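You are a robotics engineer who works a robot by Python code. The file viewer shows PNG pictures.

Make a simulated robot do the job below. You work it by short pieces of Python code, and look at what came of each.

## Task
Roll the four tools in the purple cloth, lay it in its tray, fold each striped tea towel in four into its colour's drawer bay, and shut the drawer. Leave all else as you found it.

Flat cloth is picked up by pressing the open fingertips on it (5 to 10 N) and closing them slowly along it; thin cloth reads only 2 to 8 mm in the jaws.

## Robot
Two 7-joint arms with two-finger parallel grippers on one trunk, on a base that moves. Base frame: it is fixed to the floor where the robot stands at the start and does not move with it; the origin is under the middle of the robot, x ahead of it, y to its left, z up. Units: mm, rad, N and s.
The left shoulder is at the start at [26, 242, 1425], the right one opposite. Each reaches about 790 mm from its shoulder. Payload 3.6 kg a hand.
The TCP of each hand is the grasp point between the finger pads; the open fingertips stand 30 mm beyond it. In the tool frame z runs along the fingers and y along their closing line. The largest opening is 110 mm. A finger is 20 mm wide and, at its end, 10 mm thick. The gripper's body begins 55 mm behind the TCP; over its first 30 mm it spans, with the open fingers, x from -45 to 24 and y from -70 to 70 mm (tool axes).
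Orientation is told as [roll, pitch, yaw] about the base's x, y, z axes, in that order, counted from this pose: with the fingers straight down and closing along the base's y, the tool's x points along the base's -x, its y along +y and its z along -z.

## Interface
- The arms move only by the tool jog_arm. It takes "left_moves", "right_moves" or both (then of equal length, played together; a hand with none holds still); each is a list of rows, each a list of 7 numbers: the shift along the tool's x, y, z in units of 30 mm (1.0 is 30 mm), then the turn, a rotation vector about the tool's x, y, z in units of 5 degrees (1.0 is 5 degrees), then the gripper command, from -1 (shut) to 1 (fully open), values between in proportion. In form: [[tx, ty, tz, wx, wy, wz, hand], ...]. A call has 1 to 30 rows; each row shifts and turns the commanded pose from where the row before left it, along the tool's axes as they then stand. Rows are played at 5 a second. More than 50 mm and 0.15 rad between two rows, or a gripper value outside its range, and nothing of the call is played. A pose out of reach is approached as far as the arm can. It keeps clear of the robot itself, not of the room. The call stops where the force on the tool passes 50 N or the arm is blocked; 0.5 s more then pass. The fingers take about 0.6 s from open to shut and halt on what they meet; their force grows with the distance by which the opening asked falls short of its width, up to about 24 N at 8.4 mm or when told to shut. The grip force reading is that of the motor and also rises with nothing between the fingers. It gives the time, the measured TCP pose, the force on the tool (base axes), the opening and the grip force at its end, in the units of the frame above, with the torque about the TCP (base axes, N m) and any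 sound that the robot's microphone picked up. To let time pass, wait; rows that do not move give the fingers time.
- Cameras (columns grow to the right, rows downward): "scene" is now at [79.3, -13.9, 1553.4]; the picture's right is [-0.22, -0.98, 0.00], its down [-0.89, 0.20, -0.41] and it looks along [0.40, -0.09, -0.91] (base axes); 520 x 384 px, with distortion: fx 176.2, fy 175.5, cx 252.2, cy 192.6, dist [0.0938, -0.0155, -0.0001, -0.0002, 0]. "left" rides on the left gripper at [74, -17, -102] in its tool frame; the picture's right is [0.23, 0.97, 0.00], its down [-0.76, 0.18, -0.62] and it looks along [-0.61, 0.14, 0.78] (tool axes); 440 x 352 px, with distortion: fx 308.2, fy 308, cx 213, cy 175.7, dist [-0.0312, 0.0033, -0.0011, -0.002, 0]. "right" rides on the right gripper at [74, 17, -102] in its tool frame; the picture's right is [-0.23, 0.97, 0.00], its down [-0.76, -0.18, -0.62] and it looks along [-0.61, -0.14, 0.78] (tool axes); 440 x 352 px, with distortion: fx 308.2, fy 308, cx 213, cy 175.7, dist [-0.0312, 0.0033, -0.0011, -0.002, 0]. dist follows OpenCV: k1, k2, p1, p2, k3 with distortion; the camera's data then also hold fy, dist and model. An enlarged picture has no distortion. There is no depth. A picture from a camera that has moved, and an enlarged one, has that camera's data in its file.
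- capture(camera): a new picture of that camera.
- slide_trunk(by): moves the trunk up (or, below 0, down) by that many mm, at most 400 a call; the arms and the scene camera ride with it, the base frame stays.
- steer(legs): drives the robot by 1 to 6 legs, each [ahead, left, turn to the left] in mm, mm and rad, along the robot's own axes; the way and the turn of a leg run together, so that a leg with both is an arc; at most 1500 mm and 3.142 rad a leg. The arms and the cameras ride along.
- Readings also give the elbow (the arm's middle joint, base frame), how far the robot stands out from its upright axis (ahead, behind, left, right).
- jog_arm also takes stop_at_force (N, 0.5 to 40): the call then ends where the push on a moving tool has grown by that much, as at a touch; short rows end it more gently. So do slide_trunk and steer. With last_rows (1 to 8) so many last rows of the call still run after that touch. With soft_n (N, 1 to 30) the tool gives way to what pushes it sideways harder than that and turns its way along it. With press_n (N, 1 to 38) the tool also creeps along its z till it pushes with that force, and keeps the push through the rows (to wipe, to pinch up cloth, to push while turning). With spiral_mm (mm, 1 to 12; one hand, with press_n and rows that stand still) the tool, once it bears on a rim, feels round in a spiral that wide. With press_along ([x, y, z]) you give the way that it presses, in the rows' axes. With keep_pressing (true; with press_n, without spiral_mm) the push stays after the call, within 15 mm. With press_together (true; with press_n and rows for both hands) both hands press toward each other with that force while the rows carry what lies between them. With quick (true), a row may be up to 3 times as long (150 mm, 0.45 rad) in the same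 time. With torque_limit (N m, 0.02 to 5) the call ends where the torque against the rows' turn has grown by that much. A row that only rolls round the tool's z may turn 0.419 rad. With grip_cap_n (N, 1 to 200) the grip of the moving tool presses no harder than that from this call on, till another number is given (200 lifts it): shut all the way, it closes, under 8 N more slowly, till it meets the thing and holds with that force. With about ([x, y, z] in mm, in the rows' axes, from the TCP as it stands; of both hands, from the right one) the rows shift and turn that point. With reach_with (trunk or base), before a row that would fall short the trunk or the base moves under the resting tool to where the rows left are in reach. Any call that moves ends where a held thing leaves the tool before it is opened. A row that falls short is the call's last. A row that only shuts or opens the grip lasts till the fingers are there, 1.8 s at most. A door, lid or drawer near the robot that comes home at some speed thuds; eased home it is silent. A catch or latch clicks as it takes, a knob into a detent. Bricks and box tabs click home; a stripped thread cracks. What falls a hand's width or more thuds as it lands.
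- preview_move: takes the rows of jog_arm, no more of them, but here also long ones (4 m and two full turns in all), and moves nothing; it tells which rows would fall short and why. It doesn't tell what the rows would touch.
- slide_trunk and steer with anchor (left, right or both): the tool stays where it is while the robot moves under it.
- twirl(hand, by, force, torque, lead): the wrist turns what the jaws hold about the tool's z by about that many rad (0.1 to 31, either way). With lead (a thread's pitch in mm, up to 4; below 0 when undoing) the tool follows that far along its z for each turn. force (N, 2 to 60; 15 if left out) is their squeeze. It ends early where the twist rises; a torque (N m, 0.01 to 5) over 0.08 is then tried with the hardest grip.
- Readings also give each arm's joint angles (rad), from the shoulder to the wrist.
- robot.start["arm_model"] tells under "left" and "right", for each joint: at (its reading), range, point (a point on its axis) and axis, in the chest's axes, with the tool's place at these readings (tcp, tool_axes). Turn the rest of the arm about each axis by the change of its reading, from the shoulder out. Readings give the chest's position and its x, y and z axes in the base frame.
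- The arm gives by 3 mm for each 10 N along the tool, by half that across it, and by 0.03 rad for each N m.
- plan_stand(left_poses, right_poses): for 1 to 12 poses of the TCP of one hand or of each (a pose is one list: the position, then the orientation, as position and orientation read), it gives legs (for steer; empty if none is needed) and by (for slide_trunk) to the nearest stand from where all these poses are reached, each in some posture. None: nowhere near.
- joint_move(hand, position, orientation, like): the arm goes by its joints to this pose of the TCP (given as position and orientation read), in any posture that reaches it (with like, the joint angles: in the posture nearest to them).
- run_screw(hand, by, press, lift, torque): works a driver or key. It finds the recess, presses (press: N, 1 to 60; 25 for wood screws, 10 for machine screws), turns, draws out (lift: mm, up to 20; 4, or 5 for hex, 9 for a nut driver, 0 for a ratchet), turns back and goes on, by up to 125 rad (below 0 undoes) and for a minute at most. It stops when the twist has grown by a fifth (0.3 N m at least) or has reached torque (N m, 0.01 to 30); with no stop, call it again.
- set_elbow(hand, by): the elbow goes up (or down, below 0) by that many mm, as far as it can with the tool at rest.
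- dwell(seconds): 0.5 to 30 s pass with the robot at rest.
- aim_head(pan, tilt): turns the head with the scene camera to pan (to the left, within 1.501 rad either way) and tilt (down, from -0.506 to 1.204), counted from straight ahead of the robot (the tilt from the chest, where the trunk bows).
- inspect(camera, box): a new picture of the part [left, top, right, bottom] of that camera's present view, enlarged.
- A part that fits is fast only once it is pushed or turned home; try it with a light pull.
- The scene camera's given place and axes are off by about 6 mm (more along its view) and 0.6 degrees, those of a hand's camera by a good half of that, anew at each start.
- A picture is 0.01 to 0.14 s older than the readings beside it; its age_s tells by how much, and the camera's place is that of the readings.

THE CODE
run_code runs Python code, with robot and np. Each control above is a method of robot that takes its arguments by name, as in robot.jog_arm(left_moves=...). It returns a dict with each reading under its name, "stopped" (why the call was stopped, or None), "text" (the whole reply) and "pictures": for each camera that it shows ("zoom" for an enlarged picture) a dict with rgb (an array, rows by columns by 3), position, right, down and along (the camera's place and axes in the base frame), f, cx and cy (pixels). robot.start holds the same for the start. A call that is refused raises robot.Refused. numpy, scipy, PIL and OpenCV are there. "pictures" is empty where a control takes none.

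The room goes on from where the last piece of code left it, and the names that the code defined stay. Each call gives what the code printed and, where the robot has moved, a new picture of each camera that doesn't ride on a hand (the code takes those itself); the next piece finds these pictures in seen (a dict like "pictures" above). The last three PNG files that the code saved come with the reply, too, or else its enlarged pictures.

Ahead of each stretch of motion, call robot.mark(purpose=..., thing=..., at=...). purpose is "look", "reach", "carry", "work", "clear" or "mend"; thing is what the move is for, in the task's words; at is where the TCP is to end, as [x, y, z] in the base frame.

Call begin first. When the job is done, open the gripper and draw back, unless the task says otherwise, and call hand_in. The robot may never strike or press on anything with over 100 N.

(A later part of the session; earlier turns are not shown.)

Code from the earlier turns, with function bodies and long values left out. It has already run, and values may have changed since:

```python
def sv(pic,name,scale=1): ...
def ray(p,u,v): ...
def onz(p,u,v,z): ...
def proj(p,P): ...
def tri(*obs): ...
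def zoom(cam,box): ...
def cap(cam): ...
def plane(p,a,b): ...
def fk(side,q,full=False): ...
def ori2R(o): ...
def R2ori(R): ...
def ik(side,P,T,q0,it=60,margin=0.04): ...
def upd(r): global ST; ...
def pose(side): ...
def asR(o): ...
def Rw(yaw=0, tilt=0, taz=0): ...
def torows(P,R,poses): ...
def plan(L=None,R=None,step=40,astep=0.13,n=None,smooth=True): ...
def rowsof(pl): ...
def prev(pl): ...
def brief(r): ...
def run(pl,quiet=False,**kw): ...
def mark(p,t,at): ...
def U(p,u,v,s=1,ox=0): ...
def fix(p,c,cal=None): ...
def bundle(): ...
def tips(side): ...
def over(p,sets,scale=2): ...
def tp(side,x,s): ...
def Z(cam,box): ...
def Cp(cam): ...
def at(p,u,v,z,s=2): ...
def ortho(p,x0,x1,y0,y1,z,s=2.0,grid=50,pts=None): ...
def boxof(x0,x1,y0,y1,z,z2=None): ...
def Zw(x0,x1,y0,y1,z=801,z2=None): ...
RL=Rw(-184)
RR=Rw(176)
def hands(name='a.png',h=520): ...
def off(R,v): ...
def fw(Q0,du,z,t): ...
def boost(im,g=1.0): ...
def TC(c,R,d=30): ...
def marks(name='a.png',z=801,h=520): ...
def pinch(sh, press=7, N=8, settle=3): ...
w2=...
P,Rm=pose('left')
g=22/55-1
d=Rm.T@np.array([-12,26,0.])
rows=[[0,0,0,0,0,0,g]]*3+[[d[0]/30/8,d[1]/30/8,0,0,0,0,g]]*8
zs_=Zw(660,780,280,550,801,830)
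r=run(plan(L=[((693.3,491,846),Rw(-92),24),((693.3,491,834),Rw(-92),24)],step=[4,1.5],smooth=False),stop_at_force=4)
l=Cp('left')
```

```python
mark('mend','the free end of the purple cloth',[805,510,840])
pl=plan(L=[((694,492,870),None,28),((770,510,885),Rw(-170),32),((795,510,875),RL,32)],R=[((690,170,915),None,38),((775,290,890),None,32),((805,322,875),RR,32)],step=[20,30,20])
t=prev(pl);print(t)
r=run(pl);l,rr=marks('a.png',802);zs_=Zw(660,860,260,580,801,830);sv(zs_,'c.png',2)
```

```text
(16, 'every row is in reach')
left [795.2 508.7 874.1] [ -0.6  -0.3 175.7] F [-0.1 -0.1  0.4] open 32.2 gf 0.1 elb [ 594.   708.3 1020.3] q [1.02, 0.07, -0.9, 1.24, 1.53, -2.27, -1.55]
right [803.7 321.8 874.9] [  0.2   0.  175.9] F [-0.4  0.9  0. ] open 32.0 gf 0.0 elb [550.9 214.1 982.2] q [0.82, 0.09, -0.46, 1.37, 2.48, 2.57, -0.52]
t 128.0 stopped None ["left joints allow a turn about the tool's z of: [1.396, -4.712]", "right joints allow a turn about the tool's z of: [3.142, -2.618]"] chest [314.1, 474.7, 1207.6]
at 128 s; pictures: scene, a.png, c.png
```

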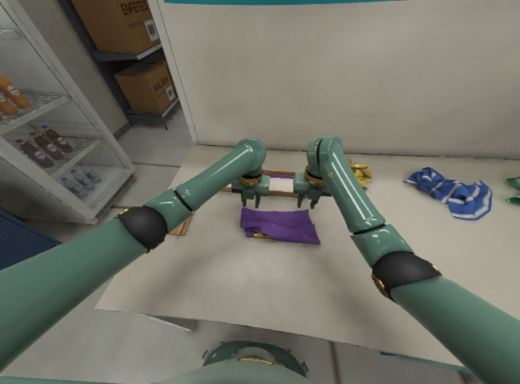

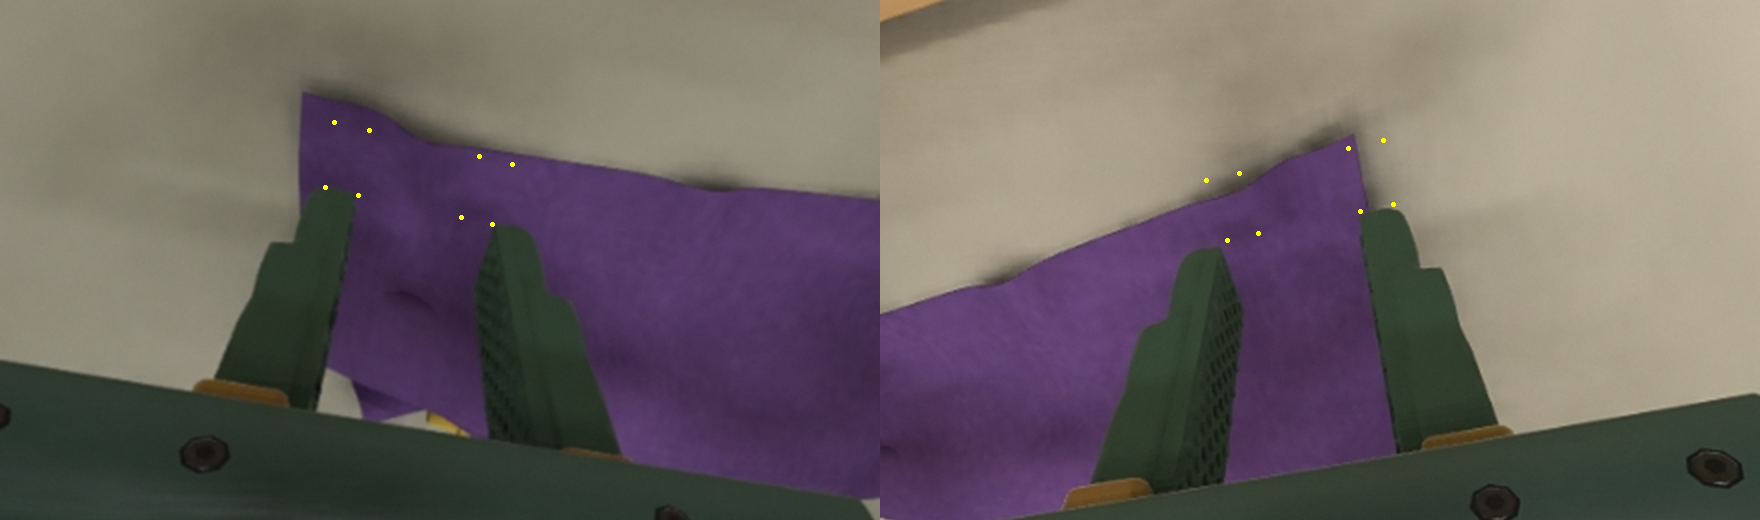

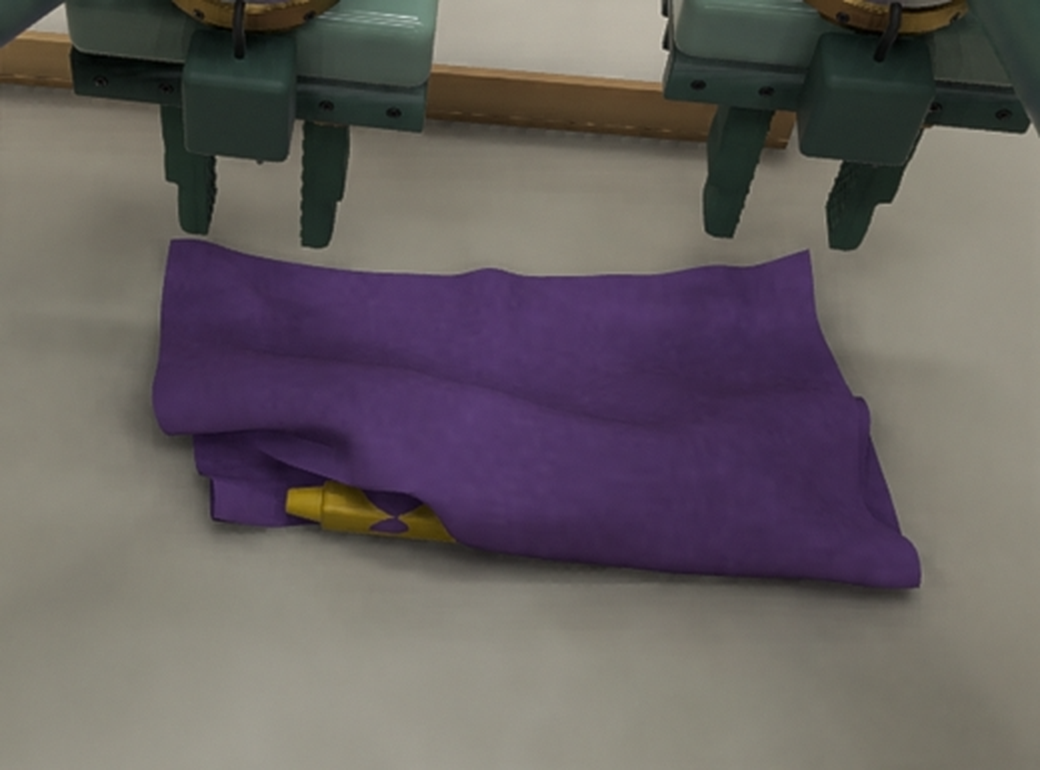

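```python
r=run(plan(L=[((796,514,845),RL),((796,514,833),RL)],R=[((802,333,845),RR),((802,333,833),RR)],step=[15,5],smooth=False),quiet=True)
r=pinch({'left':12,'right':-12})
if min(r['left_opening'],r['right_opening'])>1.2:
    PL0=pose('left')[0];PR0=pose('right')[0]
    arc=[(-5,818),(-35,865),(-90,895),(-150,885)]
    mark('mend','the purple cloth',w2(PL0,*arc[-1])[0])
    pl=plan(L=[w2(PL0,*a) for a in arc],R=[w2(PR0,*a) for a in arc],step=20)
    t=prev(pl);print(t)
    if 'short' not in t[1]:
        r=run(pl);hands('b.png');sv(Zw(600,800,260,580,801,900),'c.png',2)
```

```text
left [794.8 502.4 831.6] [  0.1   0.5 176. ] F [-1.2  1.1  7.2] open 2.8 gf 3.6 elb [ 585.4  700.7 1011.9] q [0.97, 0.04, -0.93, 1.15, 1.36, -2.07, -1.7]
right [802.5 345.3 830.8] [ -0.1   0.4 176. ] F [ 0.6 -1.4  6.4] open 2.1 gf 8.9 elb [535.9 250.1 966.2] q [0.75, -0.04, -0.36, 1.27, 2.45, 2.35, -0.45]
t 132.6 stopped None ["left joints allow a turn about the tool's z of: [1.222, -4.538]", "right joints allow a turn about the tool's z of: [1.92, -2.793]"] chest [313.6, 474.9, 1207.9]
(12, 'every row is in reach')
left [645.3 511.2 912.2] [  0.2  -0.3 176.2] F [-0.2 -0.5 -0.1] open 2.3 gf 3.8 elb [ 586.2  787.4 1029.5] q [1.06, 0.33, -1.22, 1.96, 1.94, -2.39, -0.85]
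right [652.1 355.3 912.9] [ -0.1  -0.5 176. ] F [-0.3  0.1  0.4] open 2.1 gf 8.8 elb [527.6 126.2 984. ] q [0.8, 0.41, -0.88, 2.06, 2.71, 2.88, -0.09]
t 135.6 stopped None ["left joints allow a turn about the tool's z of: [2.269, -4.014]", "right joints allow a turn about the tool's z of: [2.967, -2.967]"] chest [314.4, 474.4, 1207.5]
at 137 s; pictures: scene, b.png, c.png
```

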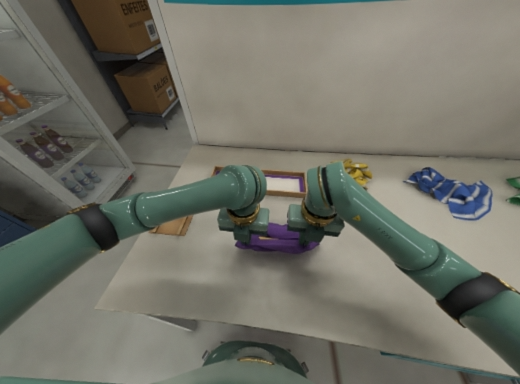

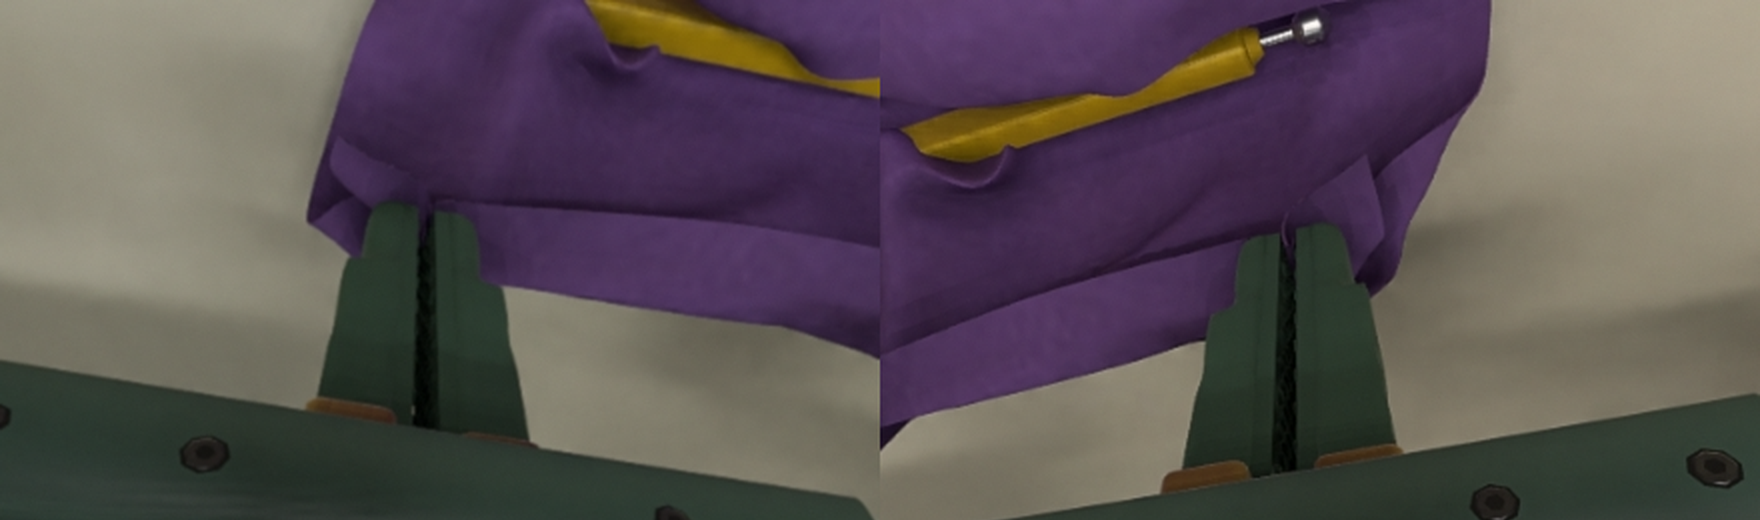

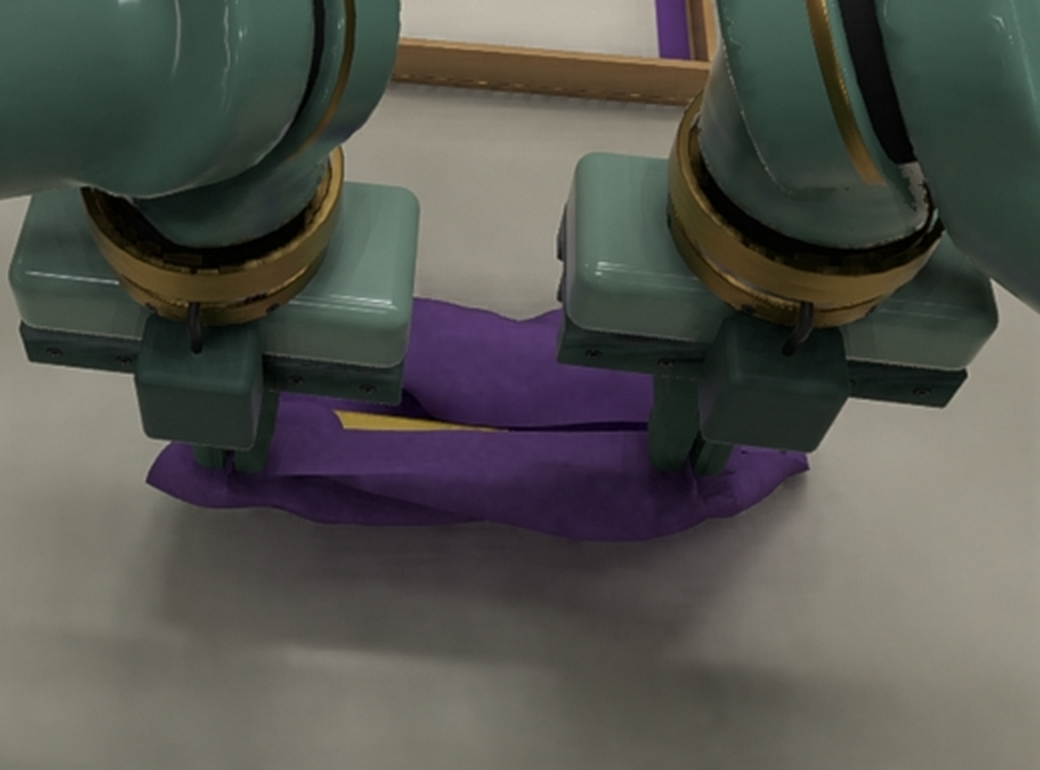

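```python
arc=[(-195,850,0),(-222,818,0),(-230,815,4.5),(-252,815,7),(-262,835,22)]
pl=plan(L=[w2(PL0,*a[:2])+(a[2],) for a in arc],R=[w2(PR0,*a[:2])+(a[2],) for a in arc],step=[18,14,8,12,14])
t=prev(pl);print(t)
if 'short' not in t[1]:
    r=run(pl);hands('b.png');zs_=Zw(560,800,260,580,801,830);sv(zs_,'c.png',2)
```

```text
(13, 'every row is in reach')
left [532.4 520.7 865. ] [  0.    0.2 176.3] F [0.6 0.  0. ] open 21.7 gf 0.1 elb [543.9 803.5 985.7] q [0.87, 0.38, -1.4, 2.25, 1.75, -2.41, -0.6]
right [543.3 363.9 865.3] [ -0.2   0.2 176. ] F [ 0.4 -0.1 -0.5] open 21.7 gf 0.0 elb [448.8 115.1 940. ] q [0.51, 0.46, -1.0, 2.34, 2.5, 2.85, 0.07]
t 139.8 stopped None ["left joints allow a turn about the tool's z of: [2.443, -2.793]", "right joints allow a turn about the tool's z of: [2.967, -3.316]"] chest [314.3, 474.5, 1207.4]
at 140 s; pictures: scene, b.png, c.png
```

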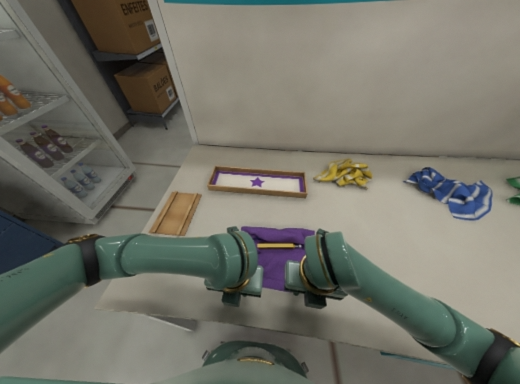

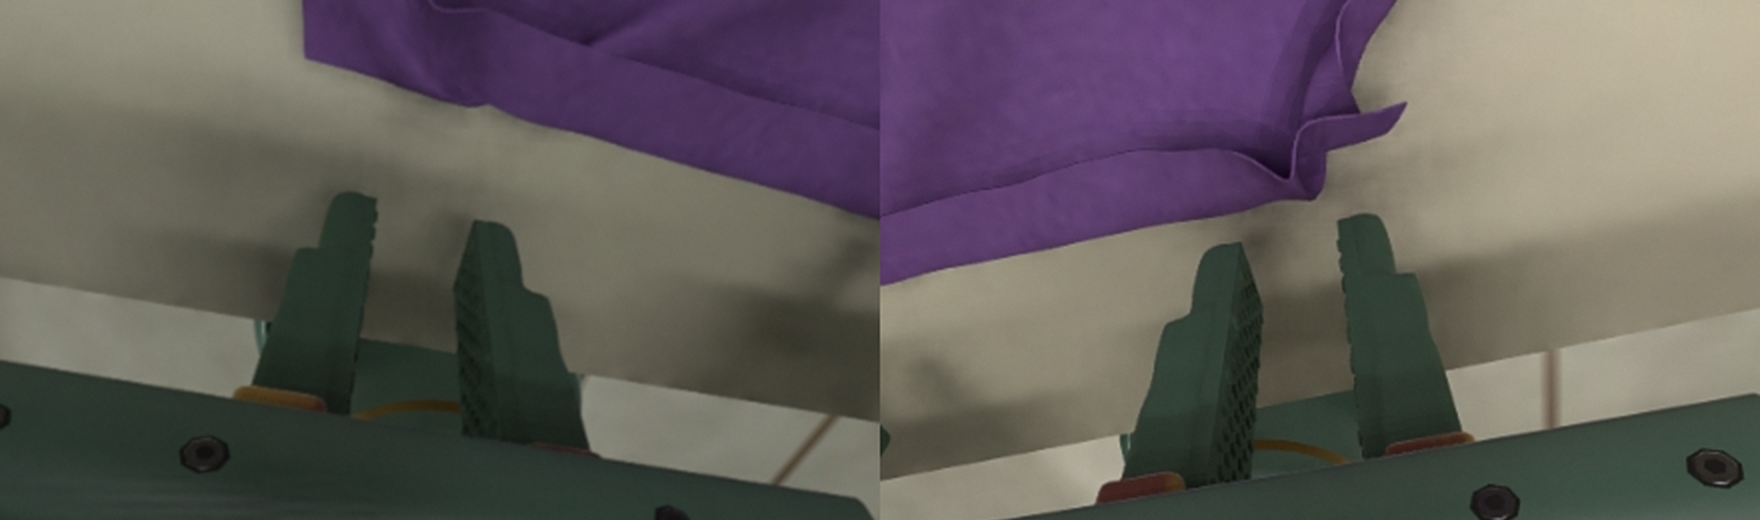

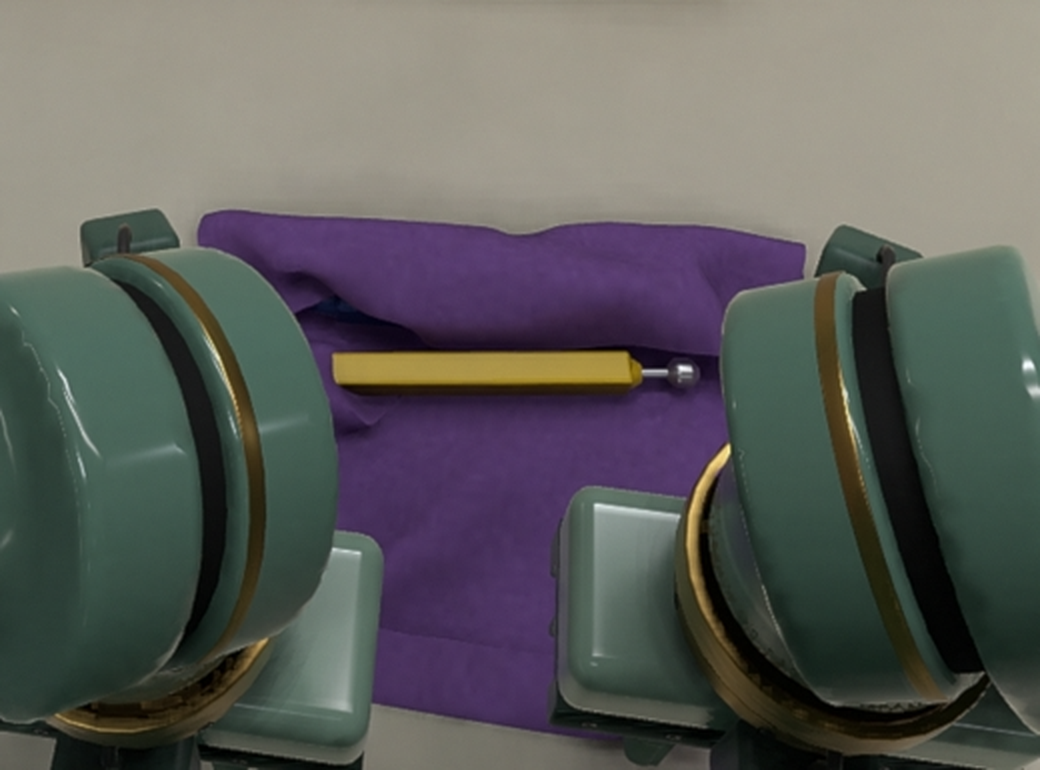

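```python
a=at(zs_,333,368,814);b=at(zs_,630,368,814);print(a,b,'flap edge',at(zs_,500,347,812),'back',at(zs_,430,218,818))
mark('mend','the yellow tool',(a+b)/2+[0,0,19])
pl=plan(L=[((580,500,885),Rw(-160),24),((b[0]+1,428,880),Rw(-96),26)],R=[((590,290,885),None,25),((660,200,890),None,32)],step=28)
t=prev(pl);print(t)
r=run(pl);l=Cp('left');over(l,[(l,[[p[0],p[1],806] for p in tips('left')],'yellow')]).save('a.png');zs_=Zw(520,800,260,580,801,830);sv(zs_,'c.png',2)
```

```text
[663.9 480.5 814. ] [670.8 369.5 814. ] flap edge [677.1 417.5 812. ] back [727.6 444.7 818. ]
(13, 'every row is in reach')
left [671.9 427.8 879.8] [ -0.3   0.  -96.6] F [0.  0.4 0.7] open 24.8 gf 0.0 elb [ 600.2  705.6 1034.1] q [1.1, 0.07, -1.31, 1.59, 1.74, -2.19, 0.48]
right [661.2 198.3 888.9] [ -0.1  -0.2 176.1] F [ 0.3 -0.2 -0.3] open 32.0 gf 0.1 elb [435.1  44.3 981.7] q [0.48, 0.68, -0.43, 2.08, 2.88, 2.65, -0.35]
t 143.3 stopped None ["left joints allow a turn about the tool's z of: [3.491, -2.618]", "right joints allow a turn about the tool's z of: [3.491, -2.618]"] chest [314.4, 474.4, 1207.7]
at 143 s; pictures: scene, a.png, c.png
```

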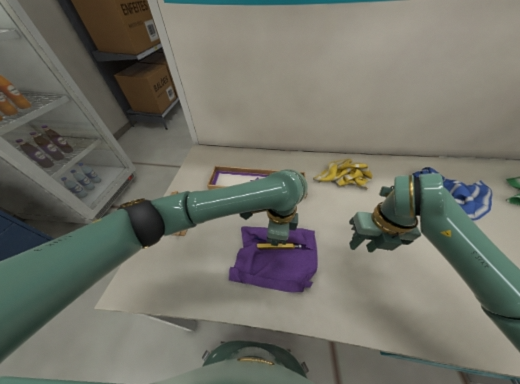

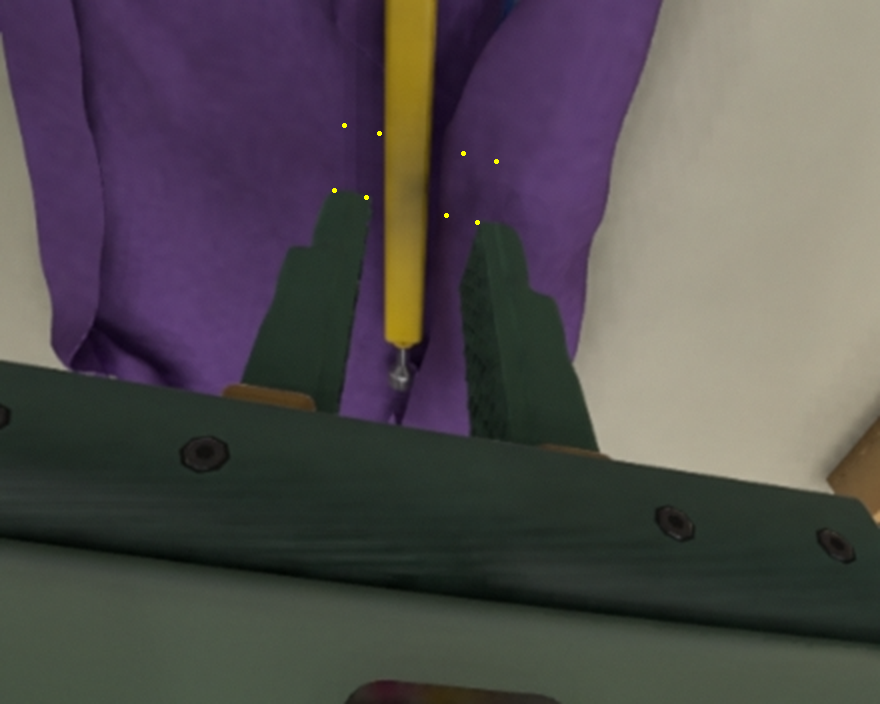

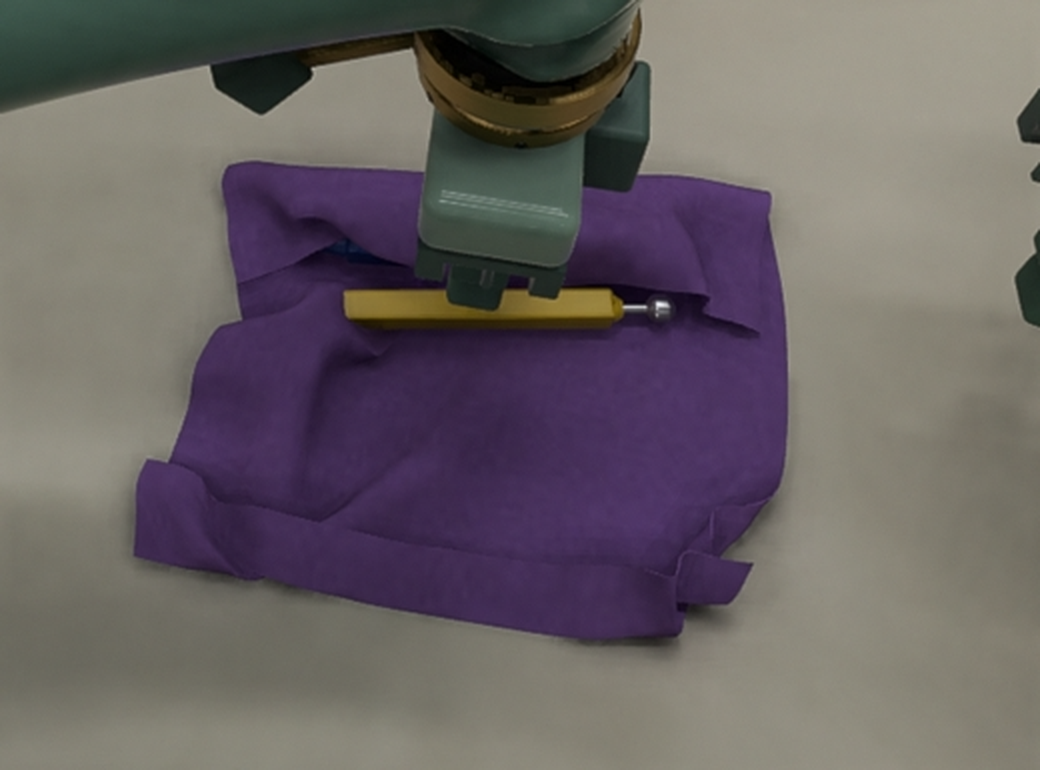

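```python
print(at(l,411,0,814),at(l,403,345,814))
r=run(plan(L=[((665.5,455,852),Rw(-86.5),22)],step=14),quiet=True)
l=Cp('left');over(l,[(l,[[p[0],p[1],810] for p in tips('left')],'yellow')]).save('a.png');print(pose('left')[0])
```

```text
[666.2 475.1 814. ] [674.  370.6 814. ]
[666.5 455.2 851.3]
at 145 s; pictures: scene, a.png
```

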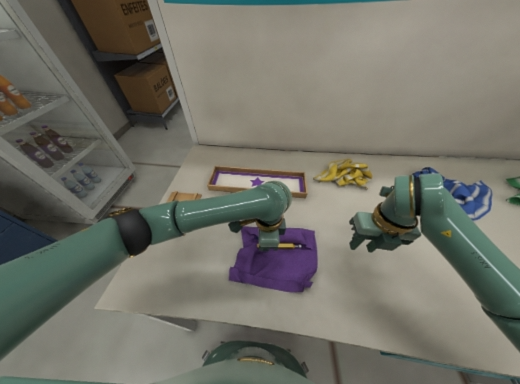

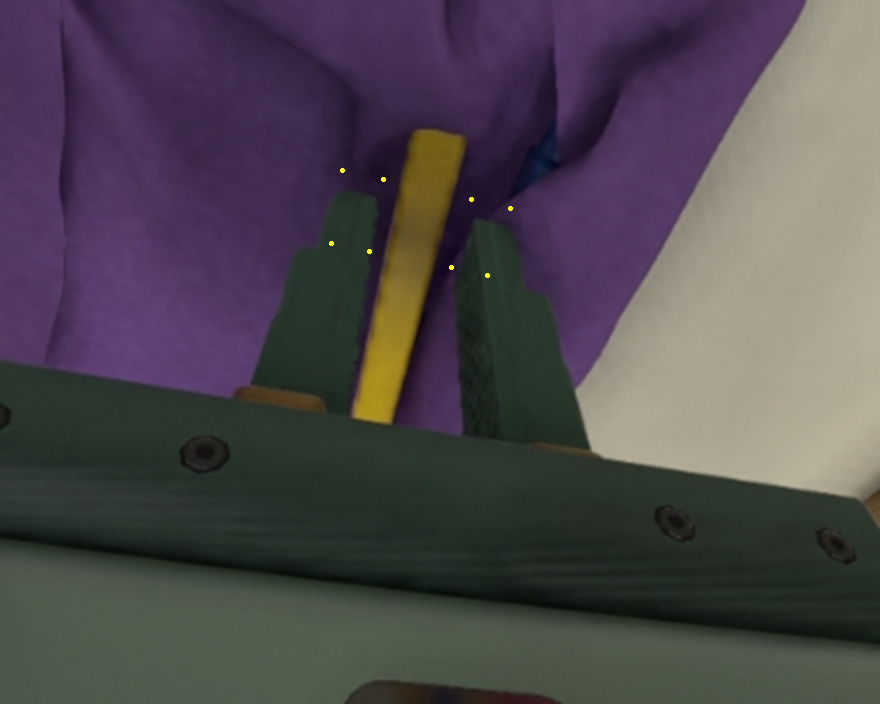

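```python
r=run(plan(L=[((666.5,456,835.5),)],step=5,smooth=False),stop_at_force=4)
P,Rm=pose('left')
r=run(plan(L=[(None,None,0)],n=[1]),grip_cap_n=10)
if 11.5<r['left_opening']<16:
    P,Rm=pose('left')
    r=run(plan(L=[(P+[0,-10,2],),(P+[-2,-32,8],)],step=6))
l=Cp('left');sv(l,'a.png',2);zs_=Zw(520,800,260,580,801,830);sv(zs_,'c.png',2)
```

```text
left [667.1 454.1 838.3] [  0.3   0.1 -86.3] F [0.6 0.1 2.4] open 21.7 gf 0.2 elb [ 582.   729.1 1009. ] q [0.99, 0.15, -1.31, 1.63, 1.59, -2.12, 0.57]
right [660.8 198.3 889.1] [ -0.1  -0.2 176.1] F [0.3 0.  0.8] open 32.0 gf 0.1 elb [435.9  41.4 979. ] q [0.48, 0.68, -0.43, 2.08, 2.88, 2.66, -0.35]
t 146.2 stopped stopped in row 4 (left hand): the force on the tool changed by as much as was asked; the commanded pose now lies on the row's line, as far along as the tool got ["left joints allow a turn about the tool's z of: [3.491, -2.443]", "stopped in row 4 (left hand): the force on the tool changed by as much as was asked; the commanded pose now lies on the row's line, as far along as the tool got"] chest [315.0, 475.1, 1206.0]
left [667.3 454.4 838.1] [  0.3   0.  -86.3] F [-0.2  0.4  1.4] open 13.1 gf 9.5 elb [ 581.7  732.5 1004.3] q [0.99, 0.15, -1.31, 1.63, 1.59, -2.11, 0.57]
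right [660.9 198.4 889. ] [ -0.1  -0.2 176.1] F [0.  0.1 0.3] open 32.0 gf 0.1 elb [435.9  41.4 979. ] q [0.48, 0.68, -0.43, 2.08, 2.88, 2.66, -0.35]
t 147.9 stopped None ["left joints allow a turn about the tool's z of: [3.491, -2.443]"] chest [315.1, 475.1, 1206.0]
left [664.2 423.6 844. ] [  0.3   0.1 -86.3] F [ 0.1 -0.1 -0.2] open 13.1 gf 9.4 elb [ 584.5  700.6 1012.2] q [1.02, 0.06, -1.33, 1.55, 1.6, -2.12, 0.6]
right [661.  198.3 889. ] [ -0.1  -0.2 176.1] F [0.3 0.1 0.3] open 32.0 gf 0.0 elb [435.9  41.4 979. ] q [0.48, 0.68, -0.43, 2.08, 2.88, 2.66, -0.35]
t 149.6 stopped None ["left joints allow a turn about the tool's z of: [3.491, -2.443]"] chest [315.3, 475.0, 1206.0]
at 150 s; pictures: scene, a.png, c.png
```

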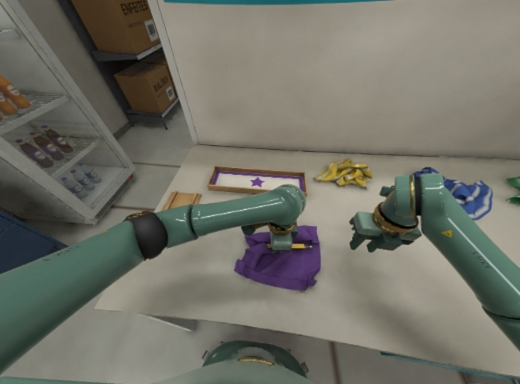

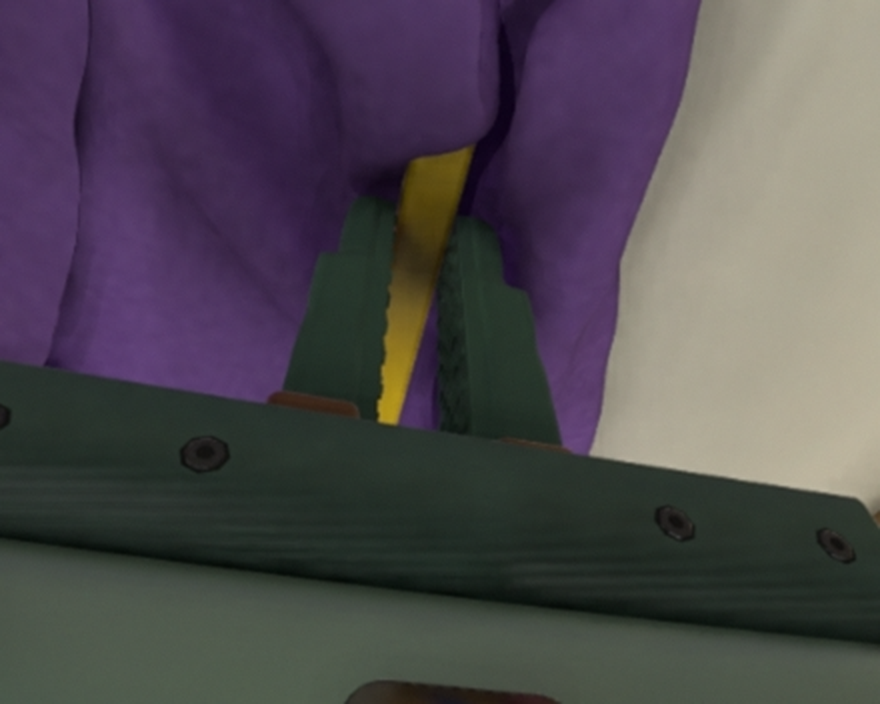

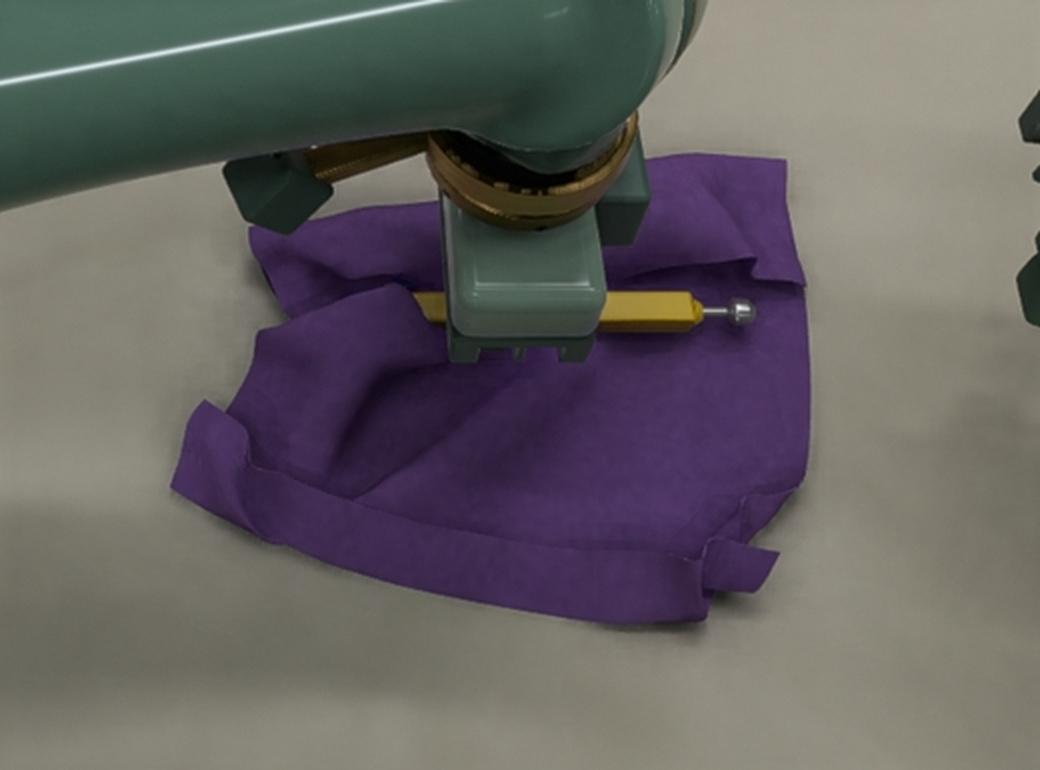

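```python
P,Rm=pose('left')
r=run(plan(L=[(P+[0,8,-6],None,0),(P+[0,8,-5.5],None,20),(P+[0,8,30],None,22),(P+[0,100,50],Rw(-90),0)],n=[2,2,2,0],step=28,smooth=False),grip_cap_n=200)
l=Cp('left');sv(l,'a.png',2);zs_=Zw(520,800,260,580,801,830);sv(zs_,'c.png',2)
```

```text
left [663.4 521.8 894.2] [ -0.3  -0.1 -89.8] F [-0.5 -1.4 -0.5] open 0.2 gf 16.9 elb [ 592.7  803.2 1042.4] q [1.1, 0.38, -1.29, 1.9, 1.84, -2.21, 0.63]
right [661.  198.2 888.9] [ -0.1  -0.2 176.1] F [1.3 0.  0. ] open 32.0 gf 0.0 elb [435.9  41.4 979. ] q [0.48, 0.68, -0.43, 2.08, 2.88, 2.65, -0.35]
t 152.6 stopped None ["left joints allow a turn about the tool's z of: [3.84, -2.443]"] chest [315.2, 474.9, 1206.4]
at 153 s; pictures: scene, a.png, c.png
```

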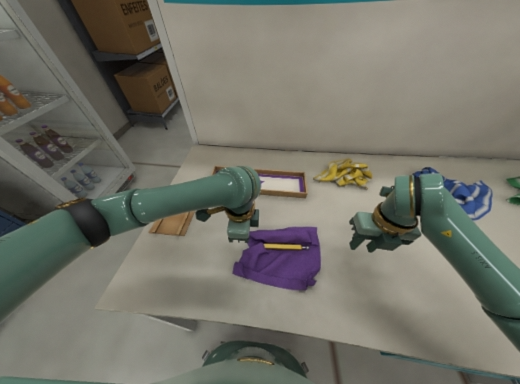

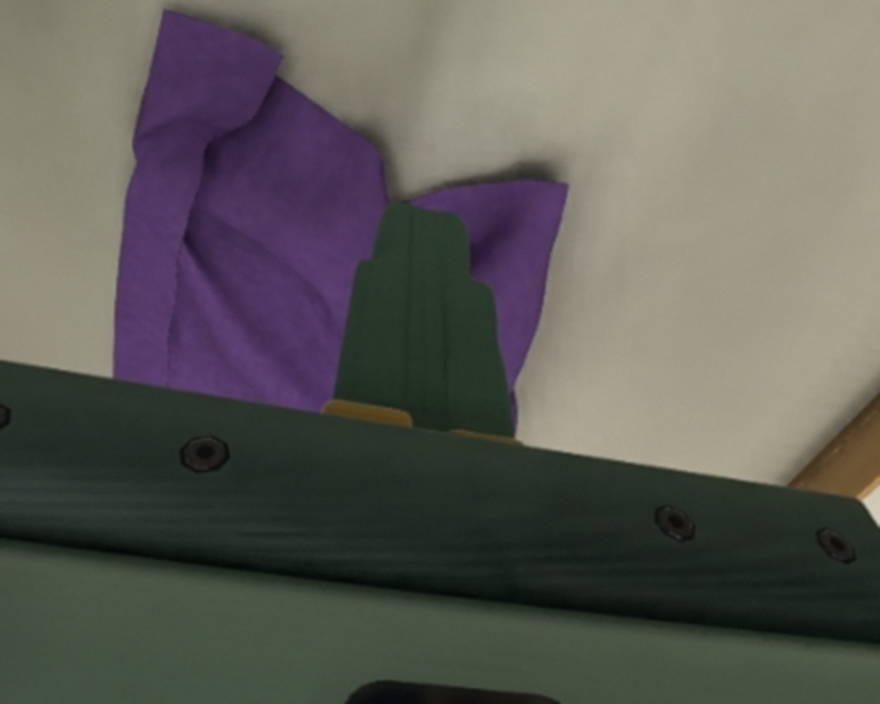

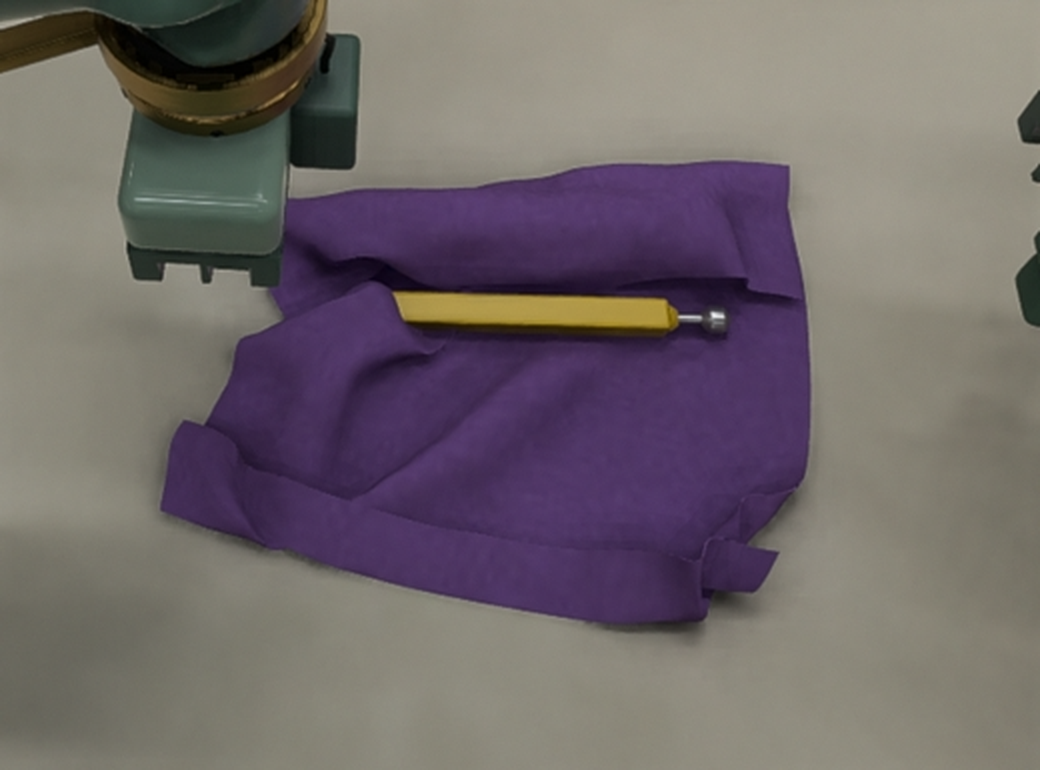

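```python
a=at(zs_,400,305,815);b=at(zs_,664,312,814);print(a,b,'pin',at(zs_,290,345,804),'flap edge',at(zs_,620,279,812))
yw=np.degrees(np.arctan2(b[0]-a[0],a[1]-b[1]));print(yw)
G=b+(a-b)/np.linalg.norm(a-b)*18
for y in (90+yw,270+yw):
    pl=plan(L=[((660,510,870),Rw(-90),0),((655,500,850),)],R=[((665,300,885),Rw((176+y)/2+(y-176)*0.3),24),((G[0],G[1],855),Rw(y),21)],step=25)
    print(y,prev(pl))
```

```text
[664.5 457.5 815. ] [668.6 348.7 814. ] pin [649.2 502.2 804. ] flap edge [683.  365.1 812. ]
2.165088286740772
92.16508828674077 (13, 'every row is in reach')
272.1650882867408 (14, 'every row is in reach')
at 153 s; pictures: scene
```

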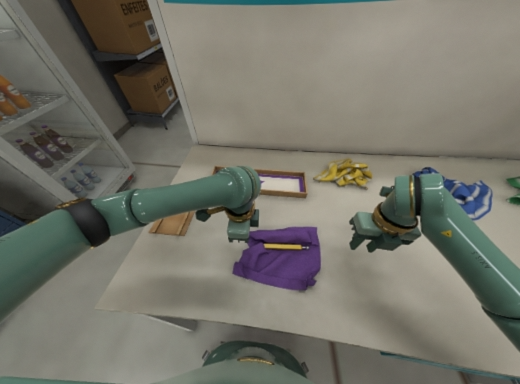

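```python
y=90+yw
mark('mend','the yellow tool',[G[0],G[1],835])
pl=plan(L=[((660,510,870),Rw(-90),0),((652,503,846),)],R=[((665,330,885),Rw(110),24),((G[0],G[1],853),Rw(y),21)],step=25)
r=run(pl);marks('a.png',810);zs_=Zw(520,800,260,580,801,830);sv(zs_,'c.png',2)
```

```text
left [652.9 502.4 845.4] [  0.2  -0.1 -90.4] F [ 0.  -0.3 -0.6] open 0.2 gf 16.6 elb [ 571.4  781.2 1005. ] q [0.97, 0.31, -1.29, 1.82, 1.65, -2.16, 0.55]
right [667.1 366.7 853.5] [-0.1 -0.2 92. ] F [ 0.3 -0.9 -0.2] open 21.5 gf 0.0 elb [475.5 182.1 931.5] q [0.55, 0.22, -0.68, 1.9, 2.34, 2.85, 1.07]
t 155.5 stopped None ["left joints allow a turn about the tool's z of: [3.491, -2.443]", "right joints allow a turn about the tool's z of: [1.92, -4.538]"] chest [315.2, 475.1, 1206.2]
at 155 s; pictures: scene, a.png, c.png
```

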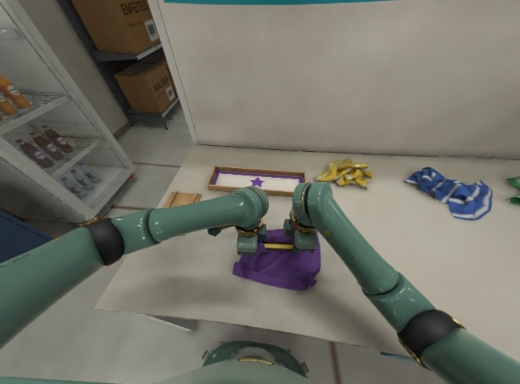

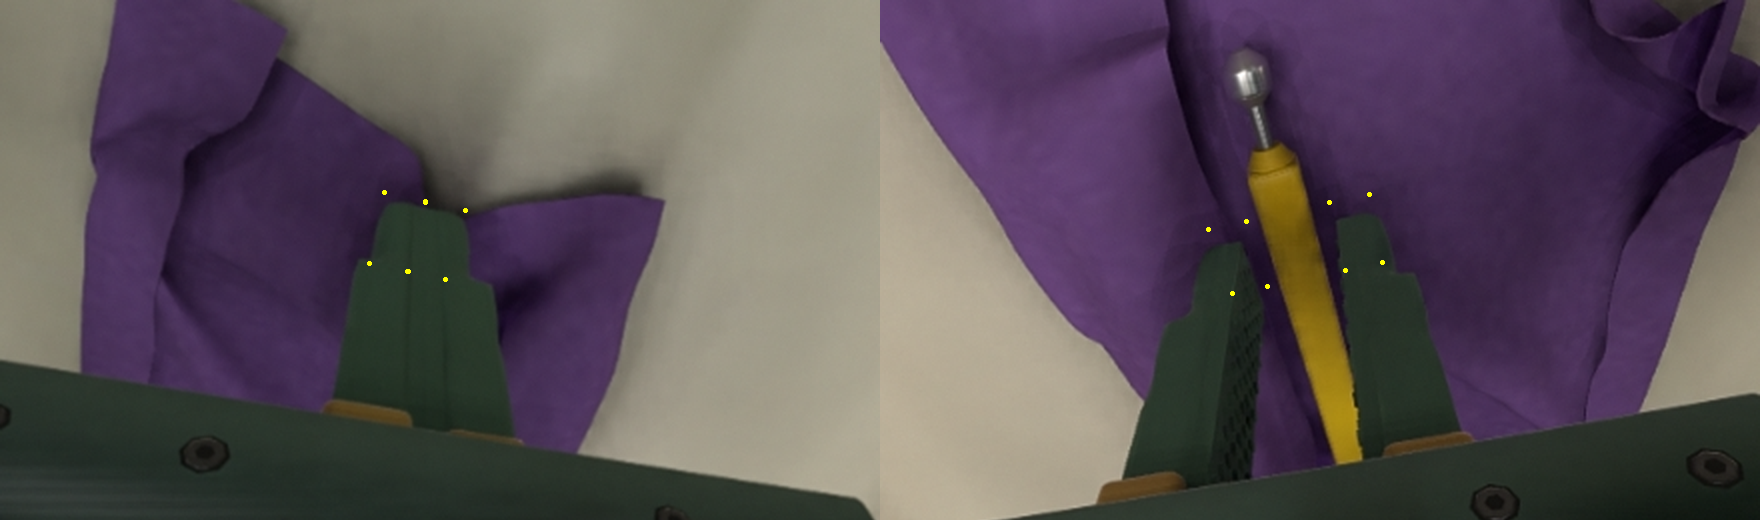

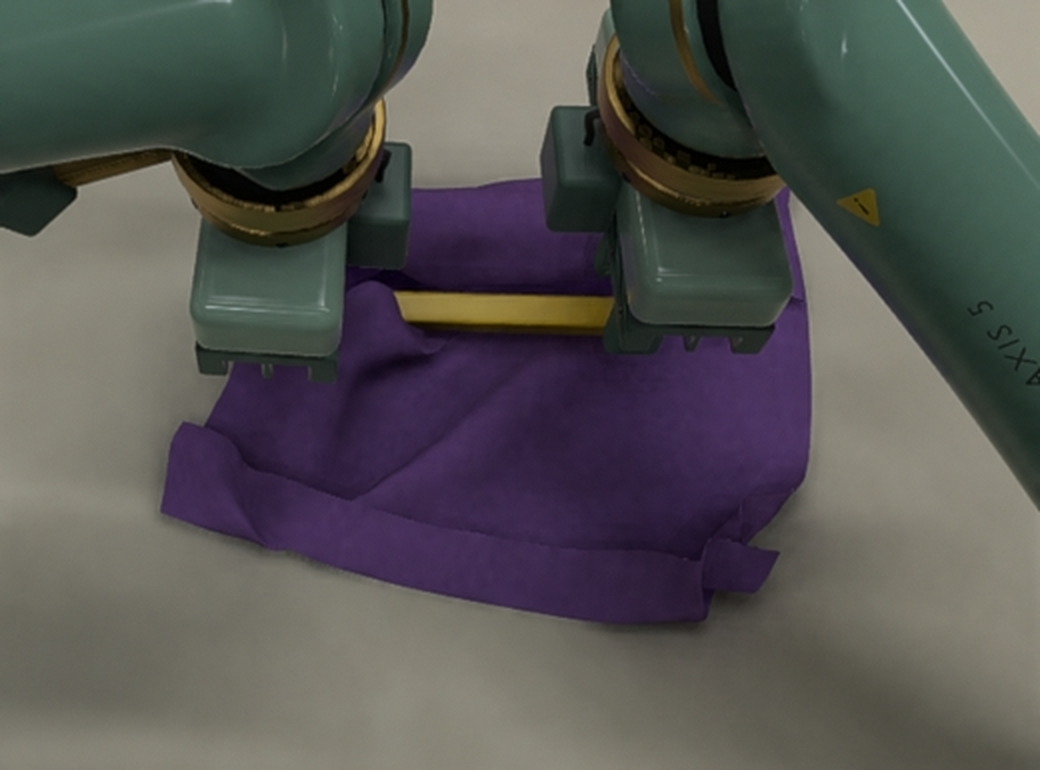

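```python
PRr=pose('right')[0]
r=run(plan(L=[((646,498,842),),((646,498,834),)],R=[((PRr[0]+0.3,PRr[1],843),),((PRr[0]+0.3,PRr[1],835),)],step=5,smooth=False))
r=upd(robot.jog_arm(left_moves=[[0,0,0,0,0,0,-1]]*4,press_n=10,keep_pressing=True));brief(r)
r=run(plan(R=[(None,None,0)],n=[1]))
if 11.5<r['right_opening']<15:
    P,Rm=pose('right')
    r=run(plan(R=[(P+[0.3,-8,2],),(P+[1.5,-42,3],)],step=3),stop_at_force=9)
hands('a.png');zs_=Zw(520,800,260,580,801,830);sv(zs_,'c.png',2)
```

```text
left [645.8 498.6 834.8] [  0.2  -0.1 -90.4] F [-0.7  0.7 -0.6] open 0.2 gf 16.9 elb [565.8 776.1 997.3] q [0.94, 0.3, -1.31, 1.82, 1.61, -2.14, 0.54]
right [667.  367.  834.6] [ 0.  -0.3 92.2] F [-0.3  0.   0.2] open 20.5 gf 0.1 elb [461.6 191.4 923.2] q [0.49, 0.19, -0.65, 1.87, 2.37, 2.73, 1.11]
t 157.3 stopped None ["left joints allow a turn about the tool's z of: [3.491, -2.443]", "right joints allow a turn about the tool's z of: [2.094, -4.538]"] chest [315.3, 475.1, 1205.8]
left [645.  498.  831.6] [  0.3  -0.3 -90.3] F [-0.8  2.4 11.5] open 0.2 gf 16.8 elb [564.8 778.8 995.4] q [0.94, 0.3, -1.31, 1.81, 1.59, -2.13, 0.53]
right [666.5 367.2 834.6] [ 0.  -0.3 92.2] F [0.4 1.1 0.7] open 20.5 gf 0.1 elb [461.6 191.4 923.2] q [0.49, 0.19, -0.65, 1.87, 2.37, 2.73, 1.11]
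t 158.3 stopped None ["left joints allow a turn about the tool's z of: [3.491, -2.443]"] chest [314.5, 475.4, 1205.9]
left [645.2 498.  831.3] [  0.3  -0.3 -90.3] F [-0.7  2.2  9. ] open 0.2 gf 16.7 elb [567.9 776.6 998.5] q [0.94, 0.3, -1.31, 1.81, 1.59, -2.13, 0.53]
right [666.7 367.  834.7] [-0.1 -0.1 92. ] F [ 0.2 -0.7 -0.3] open 12.6 gf 21.4 elb [461.6 191.4 923.2] q [0.49, 0.19, -0.65, 1.87, 2.37, 2.73, 1.11]
t 159.4 stopped None ["right joints allow a turn about the tool's z of: [2.094, -4.538]"] chest [314.7, 475.2, 1205.9]
left [645.3 497.9 831.3] [  0.3  -0.3 -90.2] F [-0.4  0.1  8.1] open 0.2 gf 16.6 elb [567.9 776.6 998.5] q [0.94, 0.3, -1.31, 1.81, 1.59, -2.13, 0.53]
right [668.9 325.4 838.6] [ 0.1 -0.2 92. ] F [-0.9 -0.1  0.1] open 12.5 gf 21.1 elb [449.2 160.2 924.4] q [0.47, 0.27, -0.58, 1.92, 2.41, 2.74, 1.04]
t 163.0 stopped None ["right joints allow a turn about the tool's z of: [2.094, -4.363]"] chest [314.7, 475.2, 1205.9]
at 163 s; pictures: scene, a.png, c.png
```

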